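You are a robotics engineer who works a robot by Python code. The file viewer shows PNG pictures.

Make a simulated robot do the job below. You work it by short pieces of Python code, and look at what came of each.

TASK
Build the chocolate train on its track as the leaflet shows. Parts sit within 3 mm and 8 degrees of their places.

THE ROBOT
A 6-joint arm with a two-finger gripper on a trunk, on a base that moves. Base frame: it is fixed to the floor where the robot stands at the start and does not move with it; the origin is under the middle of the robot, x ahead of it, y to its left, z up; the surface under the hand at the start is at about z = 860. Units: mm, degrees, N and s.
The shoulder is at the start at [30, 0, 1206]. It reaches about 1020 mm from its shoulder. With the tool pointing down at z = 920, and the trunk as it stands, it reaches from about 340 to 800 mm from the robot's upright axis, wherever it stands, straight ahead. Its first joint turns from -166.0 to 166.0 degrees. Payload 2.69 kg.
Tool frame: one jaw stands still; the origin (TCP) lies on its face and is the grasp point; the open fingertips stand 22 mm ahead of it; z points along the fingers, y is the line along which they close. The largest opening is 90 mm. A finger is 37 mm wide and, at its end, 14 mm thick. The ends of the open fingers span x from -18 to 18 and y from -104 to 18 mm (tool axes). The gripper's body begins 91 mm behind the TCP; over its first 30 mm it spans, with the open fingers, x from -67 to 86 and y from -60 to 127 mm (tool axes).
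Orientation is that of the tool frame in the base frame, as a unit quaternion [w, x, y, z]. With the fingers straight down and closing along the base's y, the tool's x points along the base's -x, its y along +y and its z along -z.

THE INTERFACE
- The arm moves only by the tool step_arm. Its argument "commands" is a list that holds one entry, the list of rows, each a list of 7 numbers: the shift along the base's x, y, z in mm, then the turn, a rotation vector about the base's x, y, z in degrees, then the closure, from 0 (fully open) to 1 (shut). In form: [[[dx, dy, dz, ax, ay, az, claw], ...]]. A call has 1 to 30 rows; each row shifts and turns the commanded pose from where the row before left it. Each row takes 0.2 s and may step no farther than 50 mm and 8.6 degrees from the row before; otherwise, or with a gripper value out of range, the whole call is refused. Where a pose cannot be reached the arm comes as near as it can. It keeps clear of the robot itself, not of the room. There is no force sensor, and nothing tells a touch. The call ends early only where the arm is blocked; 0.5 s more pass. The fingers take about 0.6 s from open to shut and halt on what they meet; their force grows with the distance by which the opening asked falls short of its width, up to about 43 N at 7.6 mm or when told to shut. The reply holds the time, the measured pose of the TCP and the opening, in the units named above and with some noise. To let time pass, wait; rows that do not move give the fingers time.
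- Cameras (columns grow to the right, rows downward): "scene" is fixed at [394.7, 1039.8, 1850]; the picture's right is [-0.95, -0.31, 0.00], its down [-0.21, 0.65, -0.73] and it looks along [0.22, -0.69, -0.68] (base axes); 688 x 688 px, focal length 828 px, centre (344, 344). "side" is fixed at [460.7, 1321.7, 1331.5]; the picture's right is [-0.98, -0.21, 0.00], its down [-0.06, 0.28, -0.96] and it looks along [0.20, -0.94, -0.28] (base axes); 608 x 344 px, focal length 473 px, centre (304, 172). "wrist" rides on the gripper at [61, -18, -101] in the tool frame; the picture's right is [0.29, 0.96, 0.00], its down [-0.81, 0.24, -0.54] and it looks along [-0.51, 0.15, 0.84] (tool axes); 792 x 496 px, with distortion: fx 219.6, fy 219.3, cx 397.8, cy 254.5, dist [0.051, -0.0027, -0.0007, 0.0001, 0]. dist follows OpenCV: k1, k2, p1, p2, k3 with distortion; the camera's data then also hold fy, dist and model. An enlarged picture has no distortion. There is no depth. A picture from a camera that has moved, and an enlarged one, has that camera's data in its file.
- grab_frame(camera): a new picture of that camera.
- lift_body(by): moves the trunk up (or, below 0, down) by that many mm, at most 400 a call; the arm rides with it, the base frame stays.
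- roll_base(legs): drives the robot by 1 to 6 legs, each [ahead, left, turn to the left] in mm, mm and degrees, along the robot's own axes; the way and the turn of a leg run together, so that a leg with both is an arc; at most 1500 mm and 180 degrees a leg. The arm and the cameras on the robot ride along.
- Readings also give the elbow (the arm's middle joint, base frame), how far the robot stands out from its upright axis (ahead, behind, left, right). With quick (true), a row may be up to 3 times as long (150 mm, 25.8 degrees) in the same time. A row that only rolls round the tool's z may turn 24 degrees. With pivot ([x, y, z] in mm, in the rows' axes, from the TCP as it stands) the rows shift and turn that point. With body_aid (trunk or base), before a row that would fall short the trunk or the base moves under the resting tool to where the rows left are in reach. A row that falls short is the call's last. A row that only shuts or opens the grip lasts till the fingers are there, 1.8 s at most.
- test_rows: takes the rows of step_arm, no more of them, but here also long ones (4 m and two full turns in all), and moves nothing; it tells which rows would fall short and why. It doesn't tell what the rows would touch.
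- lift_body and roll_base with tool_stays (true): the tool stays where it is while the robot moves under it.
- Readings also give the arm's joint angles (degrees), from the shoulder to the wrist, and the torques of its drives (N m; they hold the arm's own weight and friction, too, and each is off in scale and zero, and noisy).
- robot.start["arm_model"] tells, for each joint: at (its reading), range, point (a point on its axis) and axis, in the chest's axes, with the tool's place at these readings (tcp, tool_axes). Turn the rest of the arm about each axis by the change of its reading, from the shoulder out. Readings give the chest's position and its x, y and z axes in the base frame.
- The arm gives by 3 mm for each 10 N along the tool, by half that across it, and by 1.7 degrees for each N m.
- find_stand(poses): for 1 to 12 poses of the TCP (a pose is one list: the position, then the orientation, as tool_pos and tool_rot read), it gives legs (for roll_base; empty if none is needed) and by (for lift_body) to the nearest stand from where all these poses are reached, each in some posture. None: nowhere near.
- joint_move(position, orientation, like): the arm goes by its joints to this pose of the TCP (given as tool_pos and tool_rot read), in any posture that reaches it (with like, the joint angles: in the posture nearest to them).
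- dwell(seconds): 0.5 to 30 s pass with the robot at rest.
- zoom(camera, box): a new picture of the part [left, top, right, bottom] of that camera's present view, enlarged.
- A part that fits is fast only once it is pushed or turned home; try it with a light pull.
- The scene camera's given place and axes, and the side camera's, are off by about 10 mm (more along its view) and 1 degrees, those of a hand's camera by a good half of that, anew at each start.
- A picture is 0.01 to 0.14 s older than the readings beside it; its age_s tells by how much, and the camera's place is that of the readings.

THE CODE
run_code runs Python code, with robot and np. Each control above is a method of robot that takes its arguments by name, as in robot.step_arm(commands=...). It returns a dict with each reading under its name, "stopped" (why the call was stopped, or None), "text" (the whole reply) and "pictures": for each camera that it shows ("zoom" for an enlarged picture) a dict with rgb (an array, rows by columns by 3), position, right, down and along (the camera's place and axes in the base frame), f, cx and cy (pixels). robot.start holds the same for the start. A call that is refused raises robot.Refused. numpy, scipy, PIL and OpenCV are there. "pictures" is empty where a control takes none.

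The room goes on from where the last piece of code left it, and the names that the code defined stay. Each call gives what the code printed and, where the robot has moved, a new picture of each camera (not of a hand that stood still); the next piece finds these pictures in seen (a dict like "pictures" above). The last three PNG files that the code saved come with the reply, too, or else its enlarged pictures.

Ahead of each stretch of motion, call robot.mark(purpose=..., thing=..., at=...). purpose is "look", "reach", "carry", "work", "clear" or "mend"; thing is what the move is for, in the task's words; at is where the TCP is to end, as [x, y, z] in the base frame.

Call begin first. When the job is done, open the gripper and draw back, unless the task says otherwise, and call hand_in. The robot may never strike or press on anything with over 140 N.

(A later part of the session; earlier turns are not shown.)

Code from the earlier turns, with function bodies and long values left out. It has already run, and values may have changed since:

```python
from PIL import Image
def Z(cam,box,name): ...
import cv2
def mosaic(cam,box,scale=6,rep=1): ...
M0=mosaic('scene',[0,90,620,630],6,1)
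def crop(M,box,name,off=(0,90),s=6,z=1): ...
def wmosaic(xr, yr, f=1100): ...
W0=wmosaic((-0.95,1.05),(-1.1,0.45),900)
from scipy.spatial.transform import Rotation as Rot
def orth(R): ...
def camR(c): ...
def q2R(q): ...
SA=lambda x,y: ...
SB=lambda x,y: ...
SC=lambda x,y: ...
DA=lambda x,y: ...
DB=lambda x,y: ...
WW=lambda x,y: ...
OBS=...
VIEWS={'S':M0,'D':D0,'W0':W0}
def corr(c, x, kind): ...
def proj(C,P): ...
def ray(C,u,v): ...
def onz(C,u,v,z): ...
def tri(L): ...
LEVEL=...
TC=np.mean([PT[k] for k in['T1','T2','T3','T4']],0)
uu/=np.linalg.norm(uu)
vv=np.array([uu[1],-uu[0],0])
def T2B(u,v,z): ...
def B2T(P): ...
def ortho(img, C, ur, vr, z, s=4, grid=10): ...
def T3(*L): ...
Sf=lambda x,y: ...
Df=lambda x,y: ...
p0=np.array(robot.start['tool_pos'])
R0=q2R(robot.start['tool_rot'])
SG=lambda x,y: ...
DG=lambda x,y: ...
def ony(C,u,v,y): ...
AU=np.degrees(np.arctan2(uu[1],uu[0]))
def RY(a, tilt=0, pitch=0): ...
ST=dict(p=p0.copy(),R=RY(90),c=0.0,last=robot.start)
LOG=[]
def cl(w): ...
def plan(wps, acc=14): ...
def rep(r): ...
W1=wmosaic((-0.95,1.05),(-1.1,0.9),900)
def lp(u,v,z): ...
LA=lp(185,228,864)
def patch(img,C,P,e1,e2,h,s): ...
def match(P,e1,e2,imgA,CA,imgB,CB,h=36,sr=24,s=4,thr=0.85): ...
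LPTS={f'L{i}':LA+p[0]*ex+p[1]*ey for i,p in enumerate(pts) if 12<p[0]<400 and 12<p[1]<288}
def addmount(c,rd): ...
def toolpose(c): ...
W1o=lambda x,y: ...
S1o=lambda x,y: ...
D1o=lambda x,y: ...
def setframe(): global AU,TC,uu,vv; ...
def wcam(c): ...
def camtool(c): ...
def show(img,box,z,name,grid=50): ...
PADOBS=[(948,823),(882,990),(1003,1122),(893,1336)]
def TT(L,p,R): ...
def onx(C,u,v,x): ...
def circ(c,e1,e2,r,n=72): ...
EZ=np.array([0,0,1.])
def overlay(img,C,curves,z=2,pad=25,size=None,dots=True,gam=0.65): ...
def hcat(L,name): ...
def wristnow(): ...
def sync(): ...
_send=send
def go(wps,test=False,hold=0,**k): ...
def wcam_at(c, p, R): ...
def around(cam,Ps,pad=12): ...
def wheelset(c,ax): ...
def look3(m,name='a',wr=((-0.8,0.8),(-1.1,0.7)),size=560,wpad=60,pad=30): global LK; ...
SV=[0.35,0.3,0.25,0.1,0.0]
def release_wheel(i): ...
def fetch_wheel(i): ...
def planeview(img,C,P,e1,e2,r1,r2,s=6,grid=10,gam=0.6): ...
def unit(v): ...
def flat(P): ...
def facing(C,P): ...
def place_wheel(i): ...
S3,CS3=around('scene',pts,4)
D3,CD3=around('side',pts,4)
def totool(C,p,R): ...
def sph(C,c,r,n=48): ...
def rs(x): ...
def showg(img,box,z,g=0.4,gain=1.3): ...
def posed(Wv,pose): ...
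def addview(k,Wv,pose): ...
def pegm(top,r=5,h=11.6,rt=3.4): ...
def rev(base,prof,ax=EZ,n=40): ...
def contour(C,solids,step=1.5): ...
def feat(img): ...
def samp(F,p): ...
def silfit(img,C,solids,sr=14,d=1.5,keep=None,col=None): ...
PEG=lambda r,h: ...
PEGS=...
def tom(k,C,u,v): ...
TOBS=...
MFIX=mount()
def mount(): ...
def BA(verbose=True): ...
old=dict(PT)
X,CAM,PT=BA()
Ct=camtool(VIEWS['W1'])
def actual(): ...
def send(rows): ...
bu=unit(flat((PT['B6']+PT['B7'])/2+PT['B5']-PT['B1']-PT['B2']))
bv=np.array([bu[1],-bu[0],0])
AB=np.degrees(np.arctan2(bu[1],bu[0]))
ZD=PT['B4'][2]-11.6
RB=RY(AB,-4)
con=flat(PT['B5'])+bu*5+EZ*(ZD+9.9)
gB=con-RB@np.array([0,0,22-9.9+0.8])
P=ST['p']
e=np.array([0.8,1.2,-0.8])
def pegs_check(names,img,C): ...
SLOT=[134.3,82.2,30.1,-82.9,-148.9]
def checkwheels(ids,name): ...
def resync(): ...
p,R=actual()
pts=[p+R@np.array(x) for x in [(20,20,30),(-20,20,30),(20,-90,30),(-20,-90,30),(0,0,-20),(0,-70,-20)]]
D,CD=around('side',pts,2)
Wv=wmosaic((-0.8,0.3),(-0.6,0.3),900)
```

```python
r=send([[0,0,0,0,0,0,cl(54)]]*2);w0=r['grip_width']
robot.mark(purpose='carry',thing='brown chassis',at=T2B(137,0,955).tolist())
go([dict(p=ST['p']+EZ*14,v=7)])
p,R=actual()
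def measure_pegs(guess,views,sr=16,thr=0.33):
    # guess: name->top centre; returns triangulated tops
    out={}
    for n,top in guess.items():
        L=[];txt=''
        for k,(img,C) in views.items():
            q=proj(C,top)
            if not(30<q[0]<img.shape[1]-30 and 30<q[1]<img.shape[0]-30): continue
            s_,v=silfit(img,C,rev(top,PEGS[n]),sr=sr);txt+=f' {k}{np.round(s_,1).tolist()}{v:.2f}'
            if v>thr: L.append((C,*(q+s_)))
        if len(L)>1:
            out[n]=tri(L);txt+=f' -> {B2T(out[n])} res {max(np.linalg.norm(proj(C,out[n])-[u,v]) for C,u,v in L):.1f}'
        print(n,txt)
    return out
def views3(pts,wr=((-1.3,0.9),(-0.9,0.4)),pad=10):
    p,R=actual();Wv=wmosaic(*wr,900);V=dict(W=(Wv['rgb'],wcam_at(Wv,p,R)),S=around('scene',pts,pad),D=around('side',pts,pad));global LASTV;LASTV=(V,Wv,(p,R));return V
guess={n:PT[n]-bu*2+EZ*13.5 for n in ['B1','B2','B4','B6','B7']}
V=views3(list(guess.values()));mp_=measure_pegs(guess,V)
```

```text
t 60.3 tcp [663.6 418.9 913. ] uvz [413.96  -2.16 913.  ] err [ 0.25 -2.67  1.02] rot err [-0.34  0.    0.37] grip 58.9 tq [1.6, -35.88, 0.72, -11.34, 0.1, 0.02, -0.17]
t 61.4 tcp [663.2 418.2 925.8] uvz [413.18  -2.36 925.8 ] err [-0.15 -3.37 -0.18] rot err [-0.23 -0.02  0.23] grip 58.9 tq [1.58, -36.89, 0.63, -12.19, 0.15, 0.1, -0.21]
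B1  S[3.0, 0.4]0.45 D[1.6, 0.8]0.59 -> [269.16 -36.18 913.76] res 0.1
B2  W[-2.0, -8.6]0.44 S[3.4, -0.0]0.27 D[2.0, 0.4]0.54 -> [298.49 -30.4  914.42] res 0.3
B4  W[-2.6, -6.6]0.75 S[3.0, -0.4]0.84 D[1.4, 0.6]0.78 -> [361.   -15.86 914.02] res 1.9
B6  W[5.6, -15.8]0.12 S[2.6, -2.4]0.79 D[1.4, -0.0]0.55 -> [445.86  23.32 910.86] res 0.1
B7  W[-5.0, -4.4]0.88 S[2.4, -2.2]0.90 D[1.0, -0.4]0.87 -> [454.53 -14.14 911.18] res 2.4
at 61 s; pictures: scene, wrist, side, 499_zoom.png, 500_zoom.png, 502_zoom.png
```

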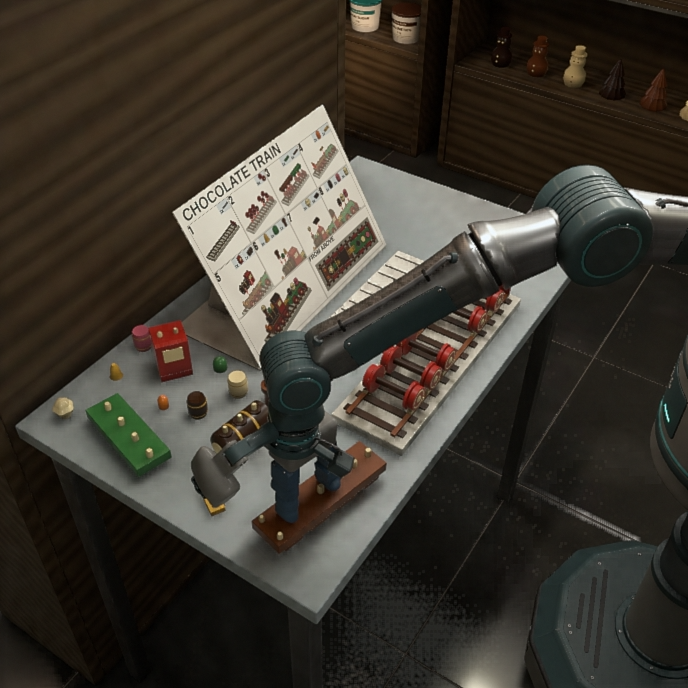

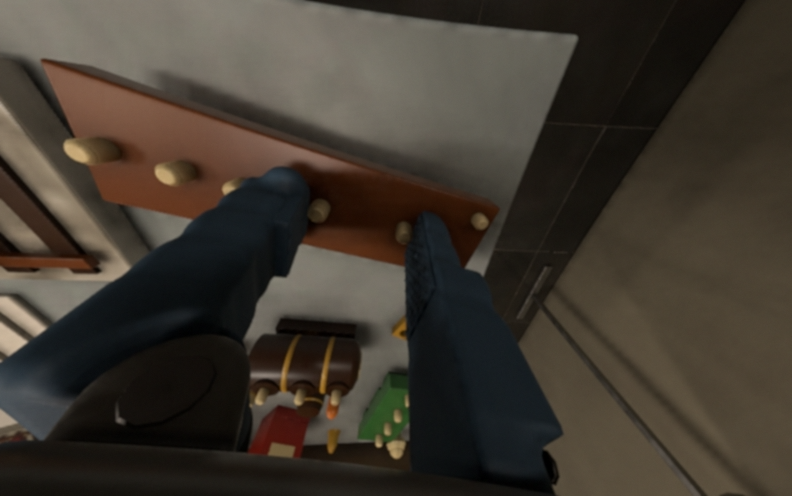

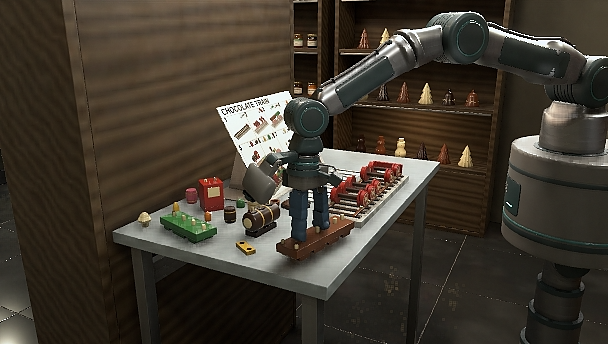

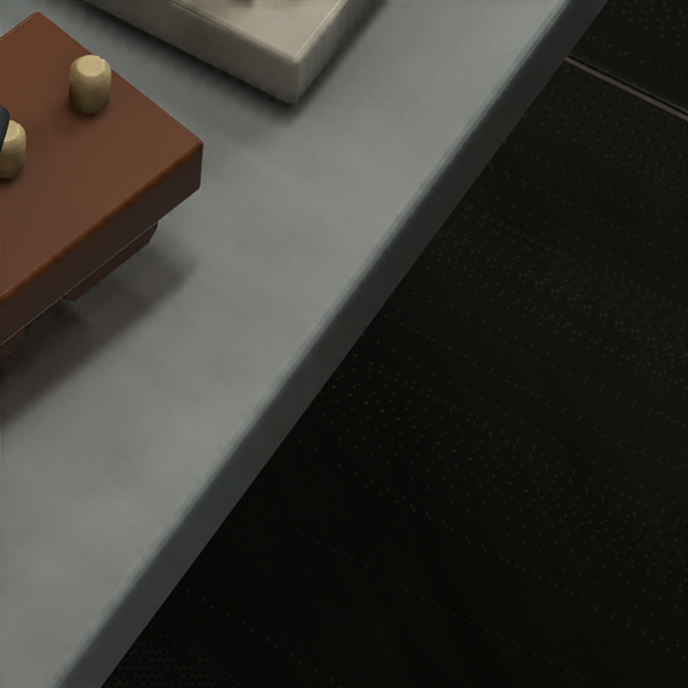

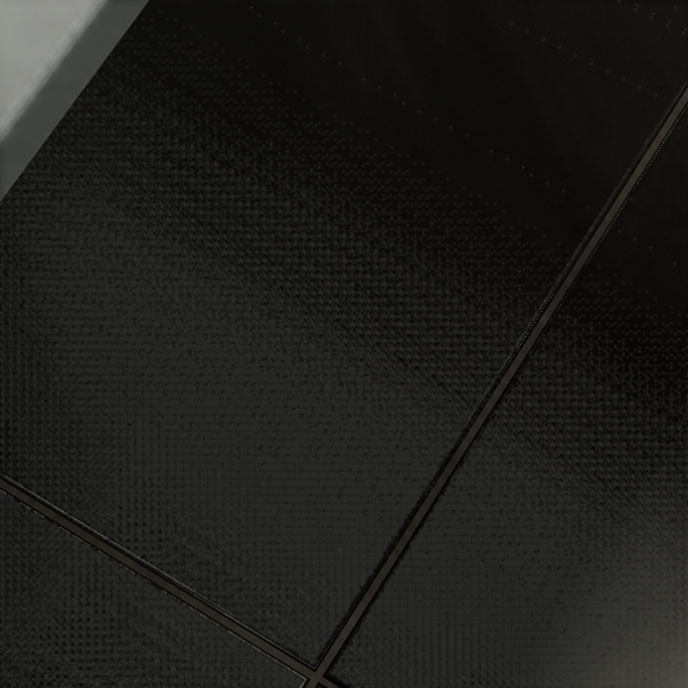

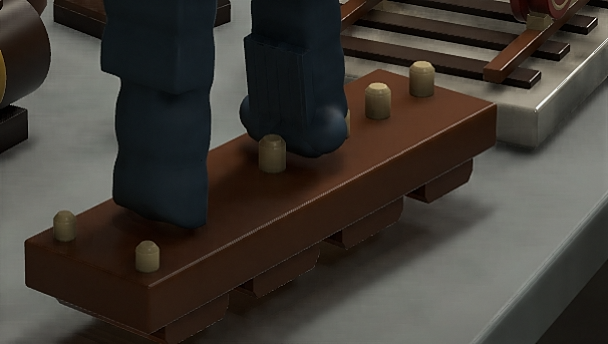

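```python
def blank(): Image.fromarray(np.zeros((8,8,3),np.uint8)).save('z.png')
# put the bookkeeping back on the long-run mean of the arm's error
ST['p']=ST['p']+np.array([0.0,-2.3,0.6])
def Rz(a): return Rot.from_euler('z',a,degrees=True).as_matrix()
BLOC={n:np.array([(PT[n]-PT['B4'])@bu,0 if n<'B6' else (19.15 if n=='B6' else -19.15),0 if n<'B6' else -2.8]) for n in ['B1','B2','B3','B4','B5','B6','B7']}
def fitpose(loc,meas):
    # planar pose (ref point, yaw of +u axis) from local (u,v,z) and measured world points
    ns=[n for n in meas if n in loc];A=np.array([loc[n] for n in ns])*[1,-1,1];B=np.array([meas[n] for n in ns])
    a=A-A.mean(0);b=B-B.mean(0);yaw=np.degrees(np.arctan2((a[:,0]*b[:,1]-a[:,1]*b[:,0]).sum(),(a[:,:2]*b[:,:2]).sum()))
    P=B.mean(0)-Rz(yaw)@A.mean(0);return P,yaw,B-(A@Rz(yaw).T+P)
def placed(loc,P,yaw): return {n:P+Rz(yaw)@(l*[1,-1,1]) for n,l in loc.items()}
P,yaw,rs_=fitpose(BLOC,mp_);print(B2T(P),yaw,rs_)
p,R=LASTV[2];dy=AU-yaw;rel=Rz(dy)@(p-P);Rt=Rz(dy)@ST['R']
tg=lambda z:T2B(82.2,0.3,z)+rel
robot.mark(purpose='carry',thing='brown chassis',at=tg(944).tolist())
go([dict(p=flat(ST['p'])+EZ*tg(992)[2],r=30,v=30),dict(p=tg(992),R=Rt,r=18,v=38),dict(p=tg(966),v=14)],acc=9)
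p,R=actual();guess=placed(BLOC,p-rel,AU);guess={n:guess[n] for n in ['B1','B2','B4','B6','B7']}
V=views3(list(guess.values())+[T2B(0,-50,890),T2B(190,50,890)]);mp_=measure_pegs(guess,V,sr=10)
P,yaw,rs_=fitpose(BLOC,mp_);print(B2T(P),yaw-AU,rs_)
hcat([V['S'][0],V['D'][0]],'a')
```

```text
[360.93 -15.76 913.97] 61.80822708758872 [[ 0.32 -0.33 -0.21]
 [-0.04  0.85  0.45]
 [-0.07  0.1   0.05]
 [-0.06 -0.38 -0.31]
 [-0.14 -0.24  0.01]]
t 64.8 tcp [595.1 148.4 978.5] uvz [134.98   3.56 978.5 ] err [ 1.84 -2.21  0.44] rot err [-0.06  0.07  0.06] grip 58.9 tq [1.82, -29.28, 0.77, -9.87, 0.08, 0.16, -0.13]
B1  S[3.4, 2.2]0.40 D[2.0, 2.4]0.61 -> [-13.74   1.   965.03] res 0.1
B2  W[4.6, -5.2]0.47 S[3.2, 2.0]0.62 D[-3.2, 11.0]0.36 -> [ 10.77   4.35 959.39] res 8.5
B4  W[1.2, -3.8]0.69 S[3.0, 2.2]0.83 D[1.2, 1.6]0.80 -> [ 81.28   0.99 965.88] res 2.1
B6  W[10.8, -10.2]0.11 S[3.2, 1.6]0.71 D[1.8, 1.2]0.62 -> [172.76  20.06 963.07] res 0.1
B7  W[-0.8, -1.6]0.83 S[2.0, 0.8]0.72 D[0.4, 0.2]0.79 -> [173.11 -17.83 963.5 ] res 0.9
[ 79.83   1.75 964.49] 0.3863765305810887 [[-1.25  0.66  0.53]
 [ 0.97 -4.63 -5.1 ]
 [-0.34  1.59  1.38]
 [ 0.04  0.98  1.38]
 [ 0.58  1.4   1.81]]
at 65 s; pictures: scene, wrist, side, a.png
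```

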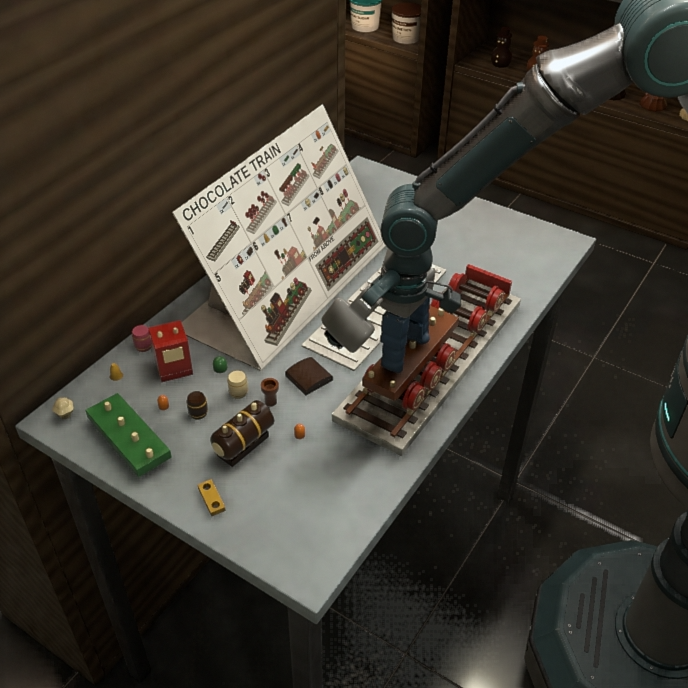

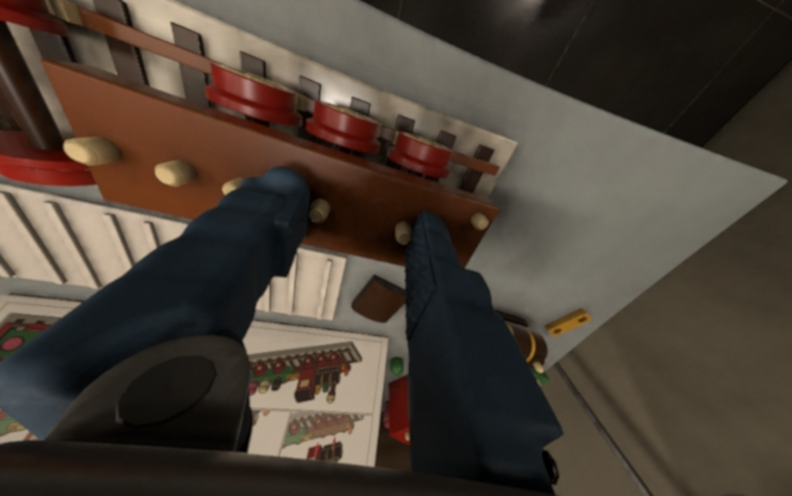

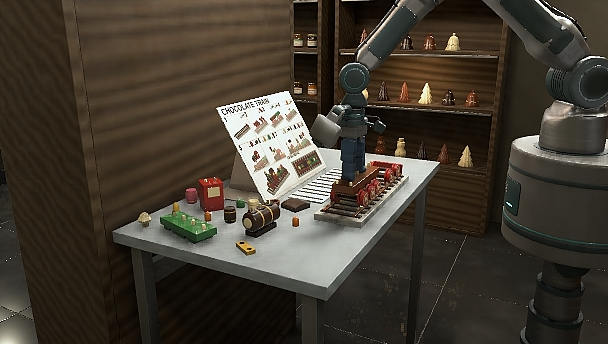

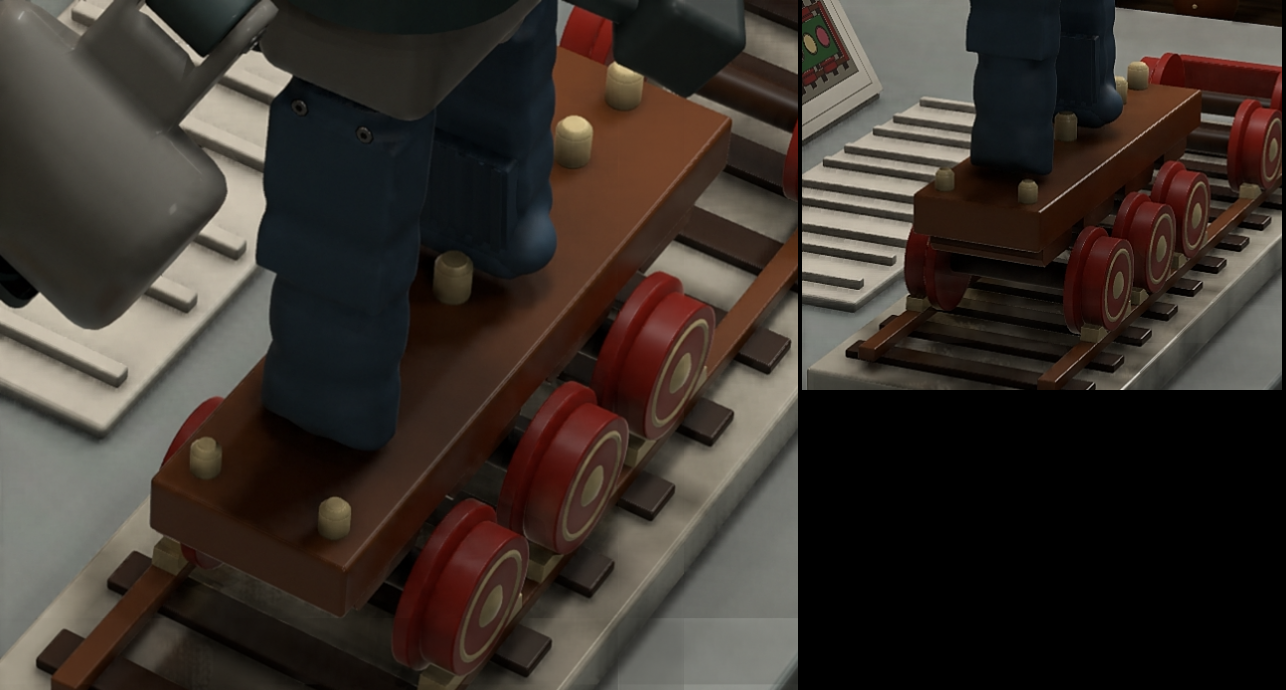

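```python
P0=ST['p']+uu*0.4-vv*0.7
go([dict(p=P0-EZ*3,v=5,r=1.5),dict(p=P0-EZ*22,v=5)])
p,R=actual();guess=placed(BLOC,T2B(82.2,0.3,944.3),AU);guess={n:guess[n] for n in ['B1','B2','B4','B6','B7']}
V=views3(list(guess.values())+[T2B(0,-50,890),T2B(190,50,890)]);mp_=measure_pegs(guess,V,sr=9,thr=0.4)
P,yaw,rs_=fitpose(BLOC,mp_);print(B2T(P),yaw-AU,rs_)
hcat([V['S'][0],cv2.resize(V['D'][0],None,fx=1.6,fy=1.6)],'a')
```

```text
t 66.4 tcp [593.6 150.5 958.6] uvz [136.61   1.56 958.6 ] err [ 0.91 -0.68  2.54] rot err [-0.08 -0.04  0.05] grip 58.9 tq [4.12, -27.49, 0.51, -6.25, -0.39, 0.58, -0.18]
B1  S[2.4, -3.0]0.31 D[1.2, -4.4]0.76
B2  W[-4.2, 1.8]0.54 S[2.0, -3.0]0.62 D[-4.6, 10.0]0.38 -> [ 19.83  -1.31 948.11] res 0.4
B4  W[2.0, 3.2]0.71 S[1.4, -2.4]0.84 D[0.8, -2.8]0.78 -> [ 82.79  -0.25 945.92] res 0.8
B6  W[-0.8, 7.8]0.06 S[1.2, -2.6]0.72 D[0.6, -3.4]0.74 -> [174.59  18.89 943.26] res 0.3
B7  W[5.4, 5.4]0.83 S[-0.0, -2.8]0.79 D[-0.4, -4.0]0.73 -> [174.42 -18.86 943.14] res 1.0
[ 83.19  -0.59 946.51] -0.4073365507127562 [[ 0.15  1.52  1.6 ]
 [ 0.23 -0.47 -0.59]
 [-0.39 -0.2  -0.45]
 [ 0.01 -0.84 -0.56]]
at 66 s; pictures: scene, wrist, side, a.png
```

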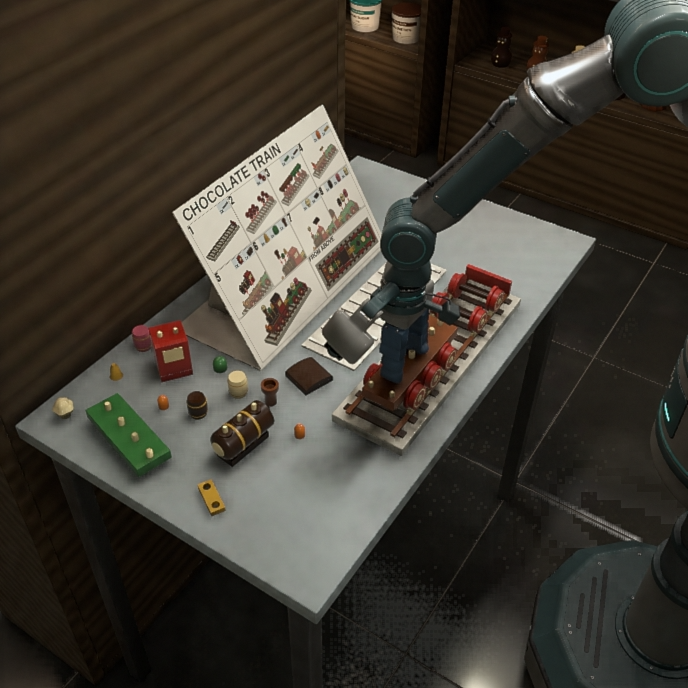

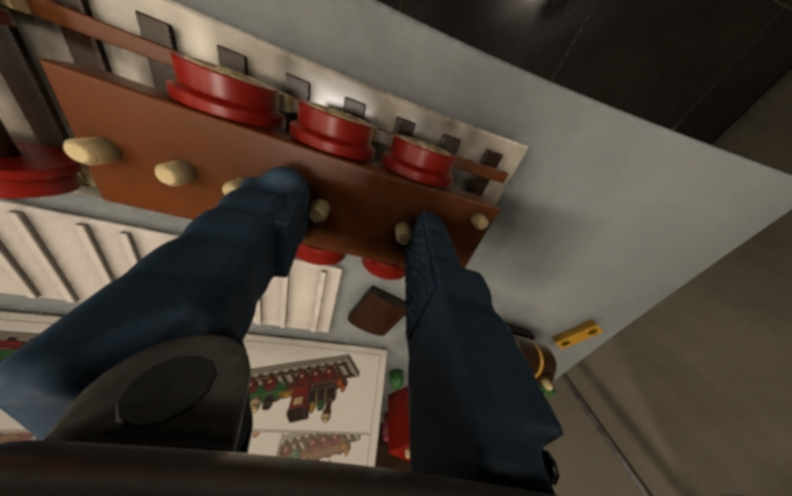

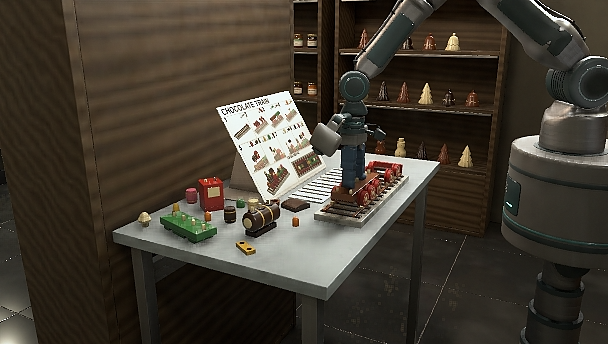

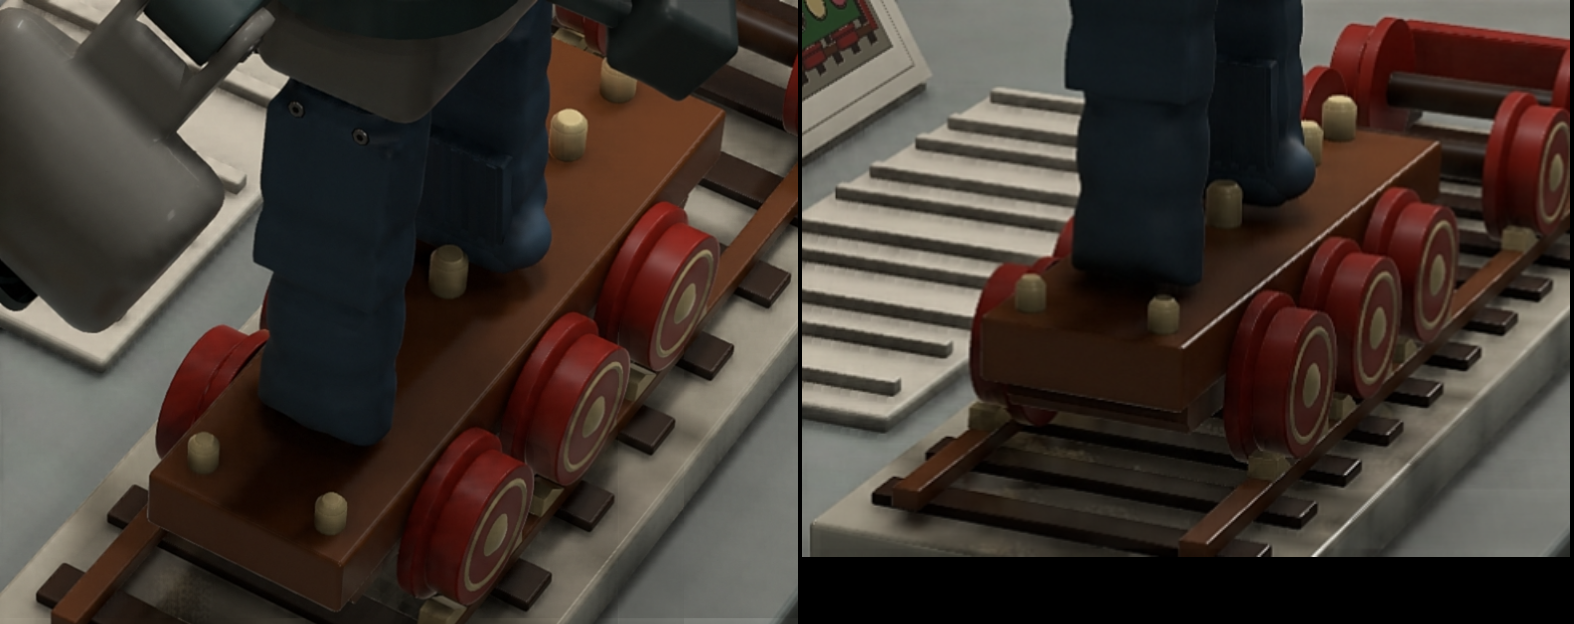

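```python
robot.mark(purpose='clear',thing='brown chassis',at=T2B(140,0,1030).tolist())
P0=ST['p']
go([dict(p=P0+EZ*1.5,c=cl(67),v=3,r=0),dict(p=P0+EZ*3.5+uu*2.5,v=3,r=1.5),dict(p=P0+EZ*75+uu*3,v=35)])
stand=T2B(295,-352,0);rb=ST['last']['robot x, y, heading'];print(stand,rb)
gu=unit(flat(PT['G4']-PT['G1']));gv=np.array([gu[1],-gu[0],0]);AG=np.degrees(np.arctan2(gu[1],gu[0]))
RG=RY(AG,-4);con=flat(PT['G3'])+gu*5+EZ*(PT['G3'][2]-1.7);gG=con-RG@np.array([0,0,22-9.9+0.8])
robot.mark(purpose='reach',thing='green wagon chassis',at=gG.tolist())
r=robot.roll_base(legs=[[float(stand[0]-rb[0]),float(stand[1]-rb[1]),0.0]]);print(r['text']);ST['last']=r
p,R=actual();print(B2T(p),B2T([*r['robot x, y, heading'][:2],0]))
guess=placed(BLOC,T2B(82.5,0.0,946),AU)
V=dict(S=around('scene',list(guess.values())+[T2B(-180,-50,890),T2B(190,50,890)]),D=around('side',list(guess.values())+[T2B(-180,-50,890),T2B(190,50,890)]))
mp_=measure_pegs(guess,V,sr=6,thr=0.4);P,yaw,rs_=fitpose(BLOC,mp_);print(B2T(P),yaw-AU,rs_)
blank()
```

```text
t 68.4 tcp [ 593.5  152.9 1031.9] uvz [ 138.89    0.82 1031.9 ] err [ 0.01 -1.17  0.84] rot err [-0.08 -0.04  0.05] grip 66.7 tq [1.63, -27.14, 0.62, -9.44, 0.2, 0.02, -0.23]
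[294.74 397.02   0.  ] [-1.5, -1.8, -0.1]
clock: 71.4
tool_pos: [888.8, 558.9, 1032.4]
tool_rot: [0.005, 0.129, 0.991, 0.034]
grip_width: 66.7
joint angles: [-13.7, 37.1, 0.0, 97.5, 4.9, 43.4, 25.3]
joint torques: [0.76, -26.56, 0.56, -9.59, 0.1, 0.08, -0.17]
elbow: [594.2, 470.4, 1506.9]
trunk travel left (down, up): [-275.0, 265.0]
robot x, y, heading: [296.0, 402.3, 0.0]
stands out: [698.0, 270.0, 271.0, 270.0]
chest position: [300.7, 404.8, 1204.9]
chest axes: [[1.0, 0.0046, -0.0029], [-0.0046, 1.0, -0.0005], [0.0029, 0.0005, 1.0]]
[ 608.2   178.16 1032.34] [ 300.43 -352.18    0.  ]
B1  S[-3.0, 5.8]0.16 D[-0.8, 1.2]0.72
B2  S[-3.2, 7.0]0.56 D[-1.2, 1.2]0.62 -> [ 21.07  -0.76 946.42] res 0.4
B3  S[-3.4, 7.0]0.54 D[-1.2, 2.8]0.62 -> [ 45.84  -0.28 945.31] res 0.0
B4  S[-4.0, 7.0]0.52 D[-1.6, 2.8]0.58 -> [ 84.8   -0.15 945.35] res 0.0
B5  S[-4.4, 7.0]0.55 D[-2.2, 2.0]0.54 -> [135.23  -0.21 945.91] res 0.4
B6  S[-4.4, 7.0]0.47 D[-1.8, 2.8]0.63 -> [176.62  19.01 942.66] res 0.1
B7  S[-5.6, 7.0]0.49 D[-2.4, 2.6]0.60 -> [176.96 -19.08 942.83] res 0.1
[ 85.1   -0.32 945.68] -0.19889940808383244 [[ 0.02  0.85  0.74]
 [ 0.08 -0.38 -0.37]
 [ 0.09 -0.33 -0.33]
 [-0.02  0.18  0.23]
 [-0.2  -0.21 -0.22]
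 [ 0.04 -0.13 -0.05]]
at 71 s; pictures: scene, wrist, side, z.png
```

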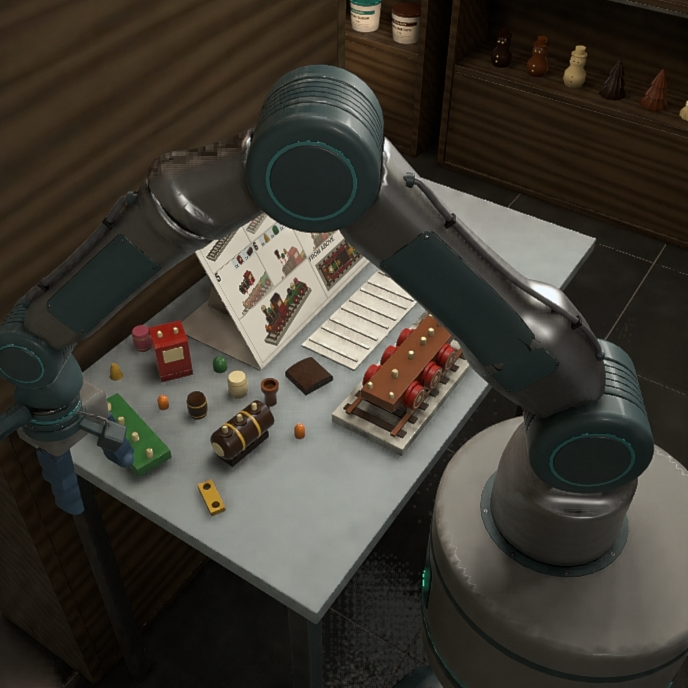

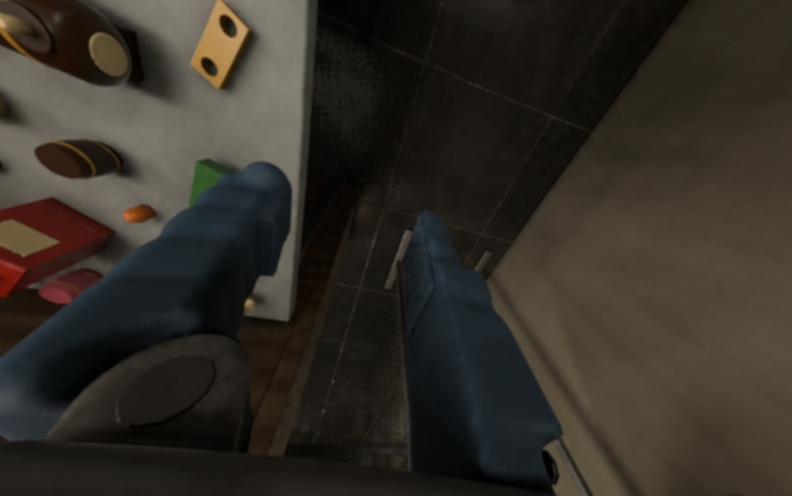

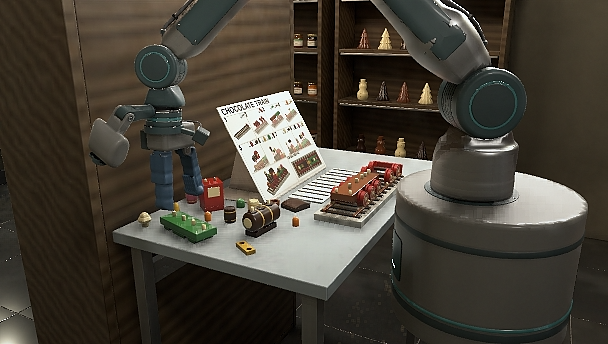

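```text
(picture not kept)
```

```python
guess=placed(BLOC,T2B(85,0.0,945.7),AU)
mp_=measure_pegs(guess,V,sr=6,thr=0.4);P,yaw,rs_=fitpose(BLOC,mp_);print(B2T(P),yaw-AU)
m=sum([wheelset(T2B(SLOT[i],SV[i],908.8),vv)[:3] for i in range(3)],[])
def seg(a,b,n=20): return np.linspace(a,b,n)
m+=[seg(PT['T1'],PT['T2']),seg(PT['T2'],PT['T2']-uu*100)]
hcat([overlay(*V['S'],m,size=760),overlay(*V['D'],m,size=500)],'a')
```

```text
B1  S[1.6, -0.2]0.17 D[1.0, -0.6]0.72
B2  S[1.4, 1.0]0.56 D[0.8, -0.8]0.62 -> [ 21.03  -0.78 946.42] res 0.3
B3  S[1.2, 1.4]0.54 D[0.6, 0.6]0.62 -> [ 46.18  -0.39 945.48] res 0.2
B4  S[0.8, 1.4]0.54 D[0.4, 0.6]0.58 -> [ 85.16  -0.31 945.5 ] res 0.2
B5  S[0.6, 1.2]0.56 D[-0.0, 0.8]0.54 -> [134.93  -0.09 945.32] res 0.3
B6  S[0.6, 2.2]0.60 D[0.6, 0.4]0.63 -> [177.52  18.57 943.01] res 0.1
B7  S[-0.4, 1.8]0.59 D[-0.2, 0.2]0.60 -> [177.65 -19.41 943.07] res 0.2
[ 85.42  -0.43 945.73] -0.092244250643148
at 71 s; pictures: none, as the robot has not moved
```

```python
def hcat(L,name):
    h=max(i.shape[0] for i in L);im=np.hstack([np.pad(i,((0,h-i.shape[0]),(0,4),(0,0))) for i in L])
    if im.shape[1]>1900: k=1900/im.shape[1];im=cv2.resize(im,None,fx=k,fy=k,interpolation=cv2.INTER_AREA)
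    if name: Image.fromarray(im).save(name+'.png')
    return im
hcat([overlay(*V['S'],m,size=760),overlay(*V['D'],m,size=500)],'a')
```

```text
at 71 s; pictures: a.png
```

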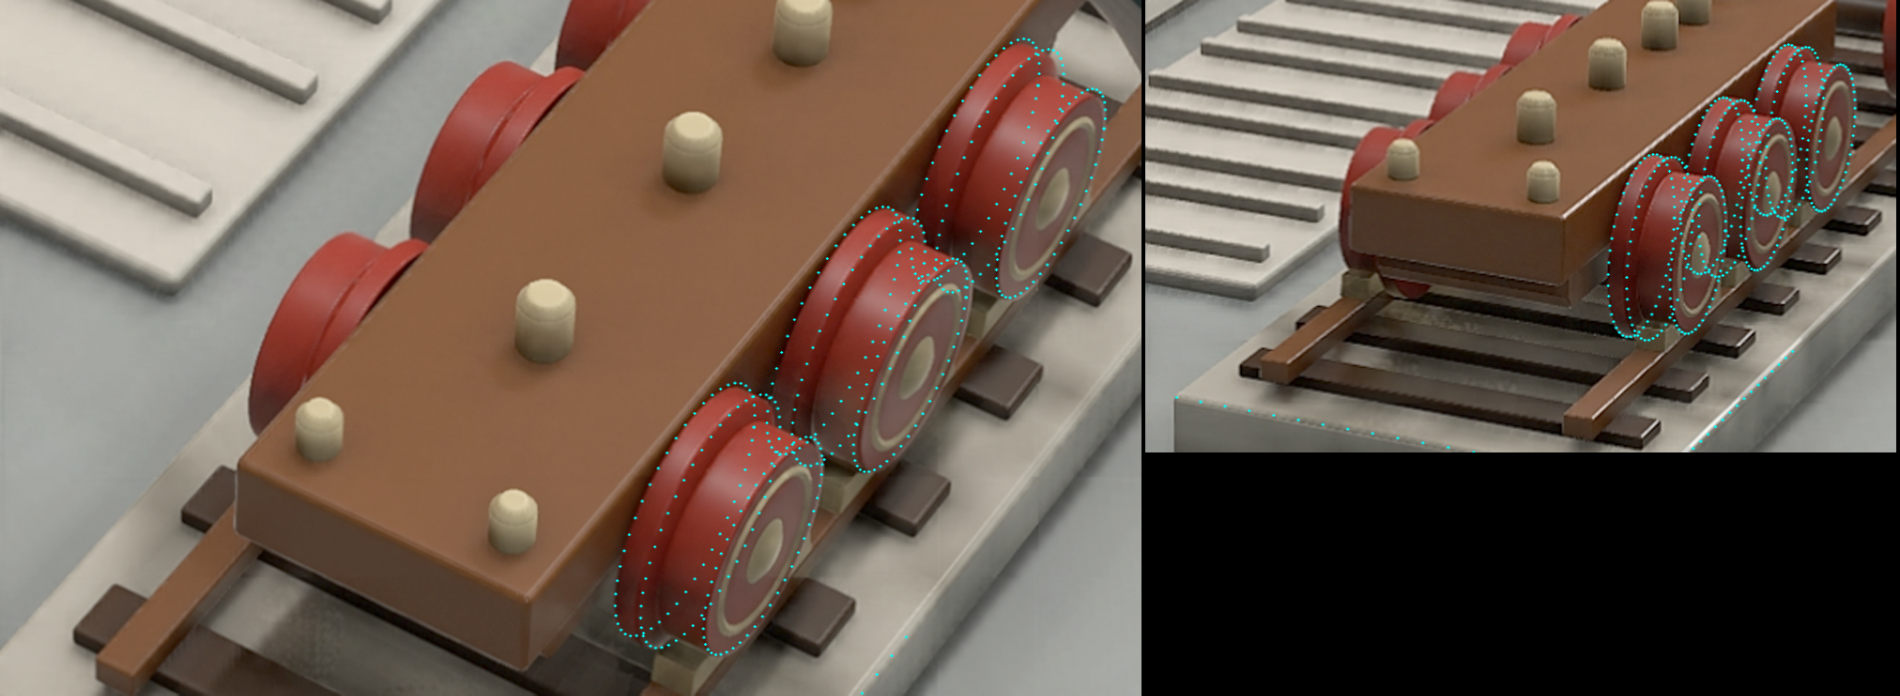

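```python
LP=np.array([PT[n] for n in LPTS if n in PT]);c0=LP.mean(0);u_,s_,vt=np.linalg.svd(LP-c0);LN=vt[2];print(s_)
ex=unit(np.cross(LN,EZ));ex*=np.sign(ex@-uu);ey=unit(np.cross(LN,ex));ey*=np.sign(ey[2]);LO=c0+ex*((LA-c0)@ex)+ey*((LA-c0)@ey)
im=planeview(M0['rgb'],CAM['S'],LO,ex,ey,(205,415),(8,85),s=9,grid=10,gam=0.6)
Image.fromarray(im).save('a.png')
```

```text
[920.44 626.81   0.62]
at 71 s; pictures: a.png
```

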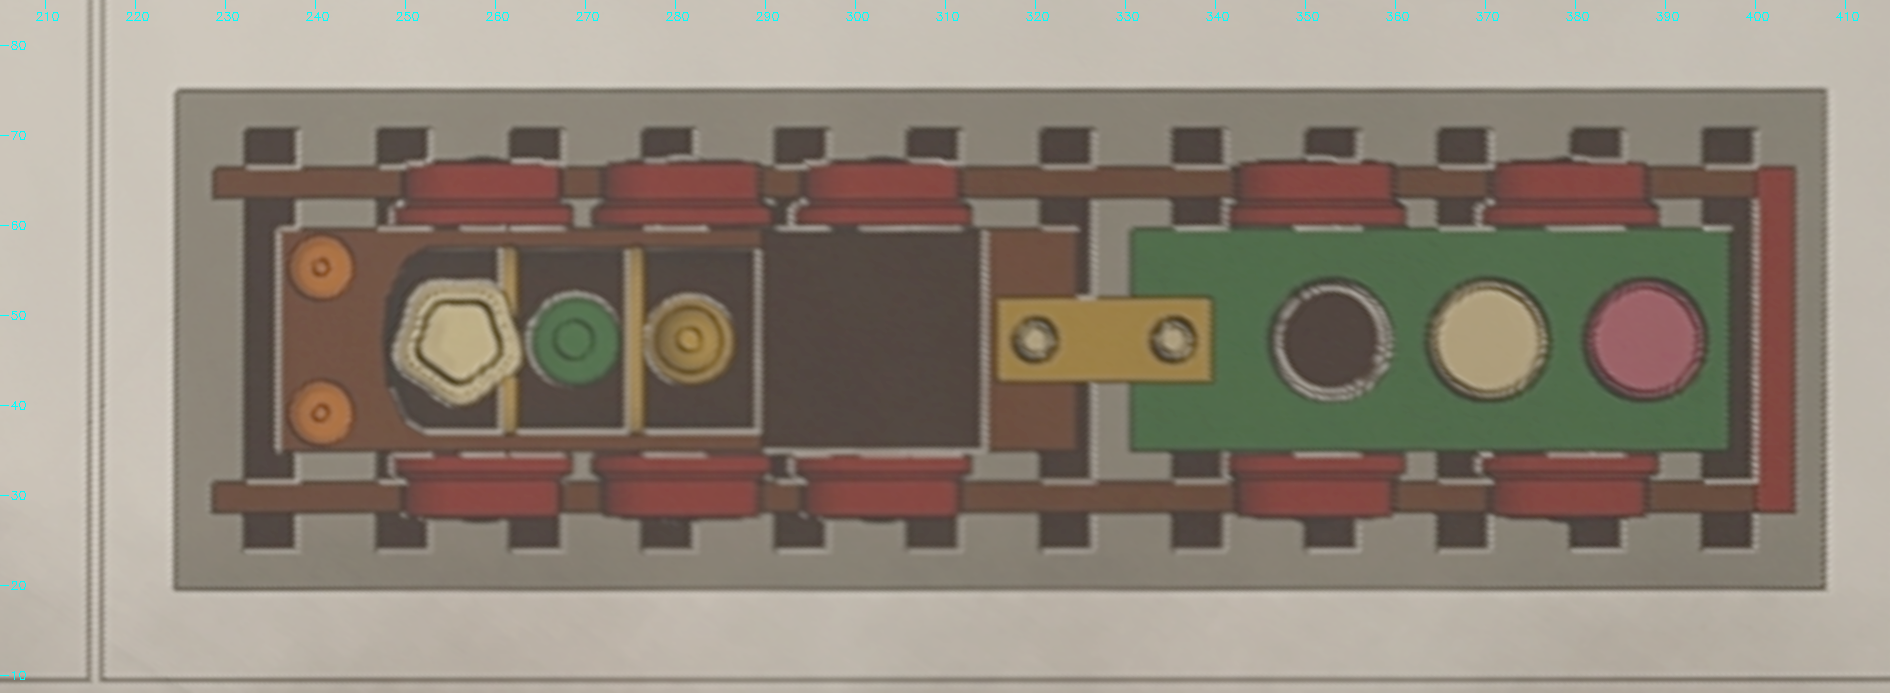

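```python
p,R=actual();ST['p']=p;ST['R']=R
go([dict(p=gG+gu*4+EZ*75,R=RG,c=cl(59),r=40),dict(p=gG+gu*4+EZ*16,v=22)])
p,R=actual();print('off',(p-(gG+gu*4+EZ*16))@np.c_[gu,gv,EZ])
Wv=wmosaic((-1.5,1.5),(-1.05,0.9),900);Cw=wcam_at(Wv,p,R);print(pegs_check(['G1','G2','G3','G4','O1','O2','O3','C1','C2'][:4],Wv['rgb'],Cw))
W4=Wv;P4=(p,R)
pts=[p+R@np.array(x) for x in [(20,20,45),(-20,20,45),(20,-90,45),(-20,-90,45),(0,30,-100),(0,-70,-100)]]
S4,CS4=around('scene',pts,4);D4,CD4=around('side',pts,4)
hcat([show(Wv['rgb'],(0,0,2700,1750),0.36,None,200),show(S4,(0,0,S4.shape[1],S4.shape[0]),1,None),show(D4,(0,0,D4.shape[1],D4.shape[0]),1.4,None)],'a')
```

```text
t 75.5 tcp [928.7 364.  927. ] uvz [431.36 268.   927.  ] err [-0.26  0.5  -0.96] rot err [ 0.01  0.12 -0.26] grip 59.3 tq [1.74, -30.42, 0.87, -8.52, 0.06, 0.22, -0.15]
off [ 1.18  0.55 -0.75]
{'G1': ([2.18, 0.06, 0.0], 0.15), 'G2': ([0.88, 1.0, 0.0], 0.72), 'G3': ([1.01, 0.92, 0.0], 0.7), 'G4': ([1.24, 0.74, 0.0], 0.36)}
at 75 s; pictures: scene, wrist, side, a.png
```

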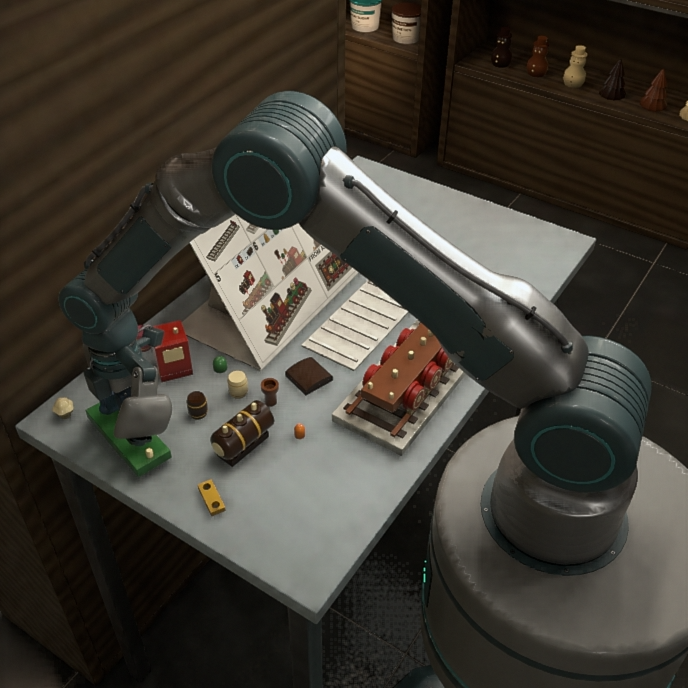

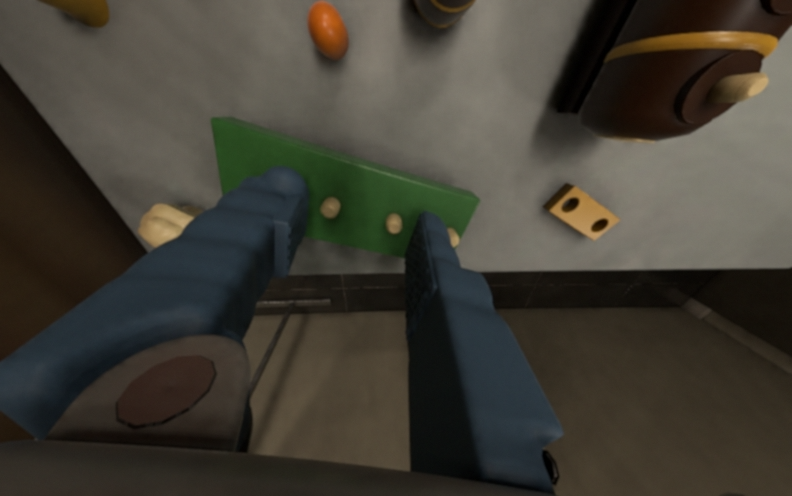

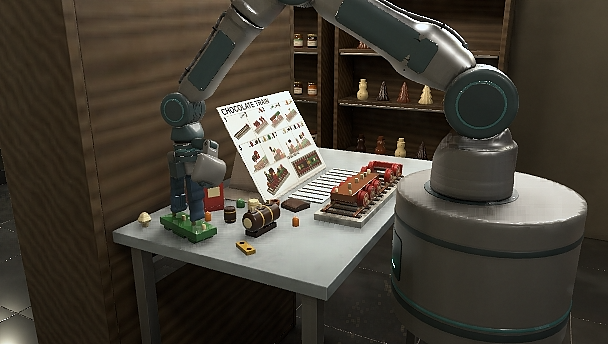

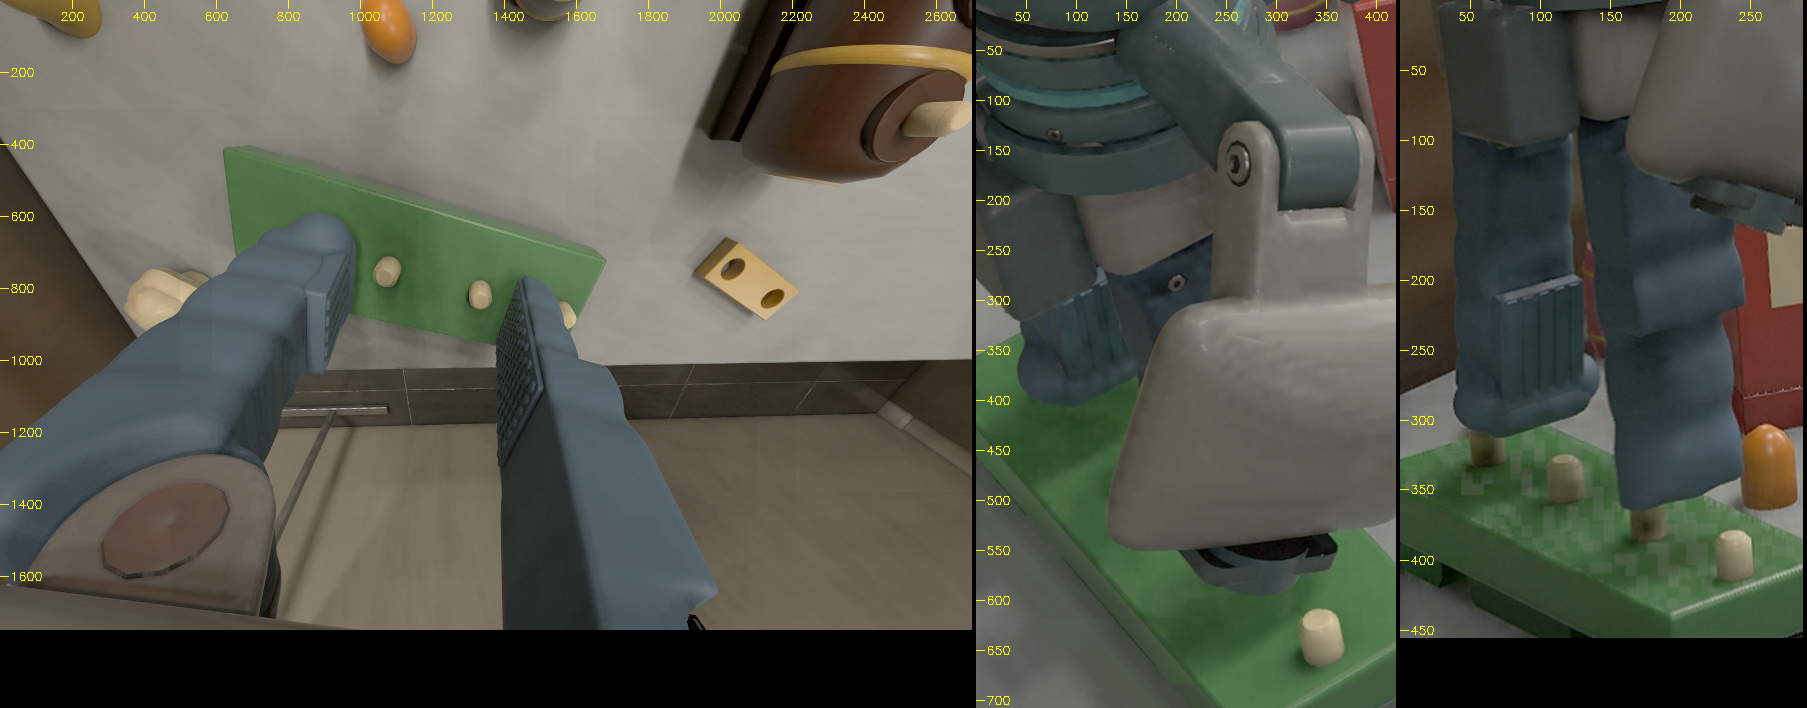

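```python
VIEWS['W4']=posed(W4,P4);CAM['W4']=corr(VIEWS['W4'],X[12:18],0)
for n in ['G2','G3']:
    s_,v=silfit(W4['rgb'],CAM['W4'],rev(PT[n],PEGS[n]),sr=14);OBS[n].append(('W4',*(proj(CAM['W4'],PT[n])+s_)))
def darkspot(img,u,v,r=7):
    g=cv2.GaussianBlur(img.astype(np.float32).mean(2),(0,0),1.2)-cv2.GaussianBlur(img.astype(np.float32).mean(2),(0,0),3.5);u=int(u);v=int(v)
    w=g[v-r:v+r+1,u-r:u+r+1];j,i=np.unravel_index(w.argmin(),w.shape);return u-r+i,v-r+j
print(proj(CS4,P4[0]+P4[1]@(X[18:21]*[-1,1,1])),darkspot(S4,201,283,4))
TOBS.append(('W4',-1,tom('S',CS4,*darkspot(S4,201,283,4))))
OBS['K1'].append(('W4',2036,745));OBS['K2'].append(('W4',2145,829))
old=dict(PT);TC0=TC.copy();X,CAM,PT=BA(False);setframe()
for n in ['T1','T3','G2','K1','C1','O2']: print(n,B2T(PT[n]),PT[n]-old[n])
Ct=camtool(VIEWS['W1']);print(Ct['p'])
gu=unit(flat(PT['G4']-PT['G1']));gv=np.array([gu[1],-gu[0],0]);AG=np.degrees(np.arctan2(gu[1],gu[0]))
con=flat(PT['G3'])+gu*5+EZ*(PT['G3'][2]-1.7);gG=con-RG@np.array([0,0,22-9.9+0.8]);print(AG,gG,(P4[0]-gG)@np.c_[gu,gv,EZ]);blank()
```

```text
[193.88 287.6 ] (np.int64(201), np.int64(283))
rms 0.29287851759568595 max 2.111715686842672 
 [[-0.08 -0.35  0.46 -0.23  0.65 -0.6 ]
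 [ 0.31  0.   -0.23 -2.87  0.75  3.07]
 [-0.17  0.72  0.63 -6.75 -0.09  0.9 ]] screw [  8.77  21.38 -83.25] 
sd [0.09 0.08 0.07 0.25 1.23 1.94 0.11 0.34 2.29]
TC [556.02  19.29 877.83] 74.63899979395542
T1 [214.18  64.27 877.81] [ 0.24  0.38 -0.75]
T3 [-214.08  -64.32  877.83] [ 0.09 -0.2  -0.74]
G2 [418.27 316.1  900.06] [ 0.62  0.69 -0.76]
K1 [427.02 141.4  868.51] [ 0.26  0.75 -0.65]
C1 [272.65 361.79 944.88] [ 0.67  0.51 -0.67]
O2 [332.82 150.21 931.3 ] [ 0.36  0.56 -0.68]
[  58.06  -24.7  -100.96]
149.0088588976482 [932.98 362.12 911.19] [ 5.34 -0.33 16.01]
at 75 s; pictures: z.png
```

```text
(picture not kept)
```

```python
e=P4[0]-ST['p'];g=gG-e
go([dict(p=g+gu*3.8+EZ*7,v=8,r=3),dict(p=g+gu*3.3,v=5,r=1.5),dict(p=g+gu*0.6,c=cl(55),v=3),dict(c=cl(45))],hold=1)
p,R=actual();print('off',(p-gG)@np.c_[gu,gv,EZ])
assert 48<ST['last']['grip_width']<52
robot.mark(purpose='carry',thing='green wagon chassis',at=T2B(-81,0,957).tolist())
go([dict(p=ST['p']+EZ*14,v=7)])
GLOC={n:np.array([(PT[n]-PT['G2'])@gu,0,0]) for n in ['G1','G2','G3','G4']};print(GLOC)
guess={n:PT[n]+EZ*13.5 for n in GLOC}
V=views3(list(guess.values()));mp_=measure_pegs(guess,V,sr=12,thr=0.45)
hcat([show(V['W'][0],(400,200,1700,900),0.6,None,200),V['D'][0]],'a')
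```

```text
t 77.2 tcp [934.2 360.7 910. ] uvz [429.39 274.23 910.  ] err [ 1.01 -0.64 -1.94] rot err [0.12 0.17 0.25] grip 50.0 tq [2.54, -28.77, 0.61, -7.55, -0.16, -0.19, -0.11]
off [-1.06 -0.24 -0.52]
t 78.4 tcp [932.8 362.  923.5] uvz [430.28 272.54 923.5 ] err [-0.39  0.66 -2.44] rot err [-0.12 -0.1   0.26] grip 50.0 tq [1.35, -32.63, 0.66, -9.11, 0.08, 0.18, -0.18]
{'G1': array([-41.04,   0.  ,   0.  ]), 'G2': array([0., 0., 0.]), 'G3': array([40.99,  0.  ,  0.  ]), 'G4': array([82.13,  0.  ,  0.  ])}
G1  W[0.6, 2.2]0.10 S[9.8, -3.6]0.24 D[-6.4, -3.6]0.31
G2  W[-1.4, 0.6]0.72 S[-3.0, 0.6]0.14 D[-1.6, 1.2]0.74 -> [418.66 316.51 913.07] res 0.8
G3  W[-3.6, -1.0]0.70 S[5.2, 5.0]0.18 D[-6.4, 11.6]0.19
G4  W[-6.2, -2.8]0.51 S[-1.6, -0.4]0.76 D[-2.0, 1.4]0.78 -> [440.33 237.87 912.89] res 0.7
at 78 s; pictures: scene, wrist, side, a.png
```

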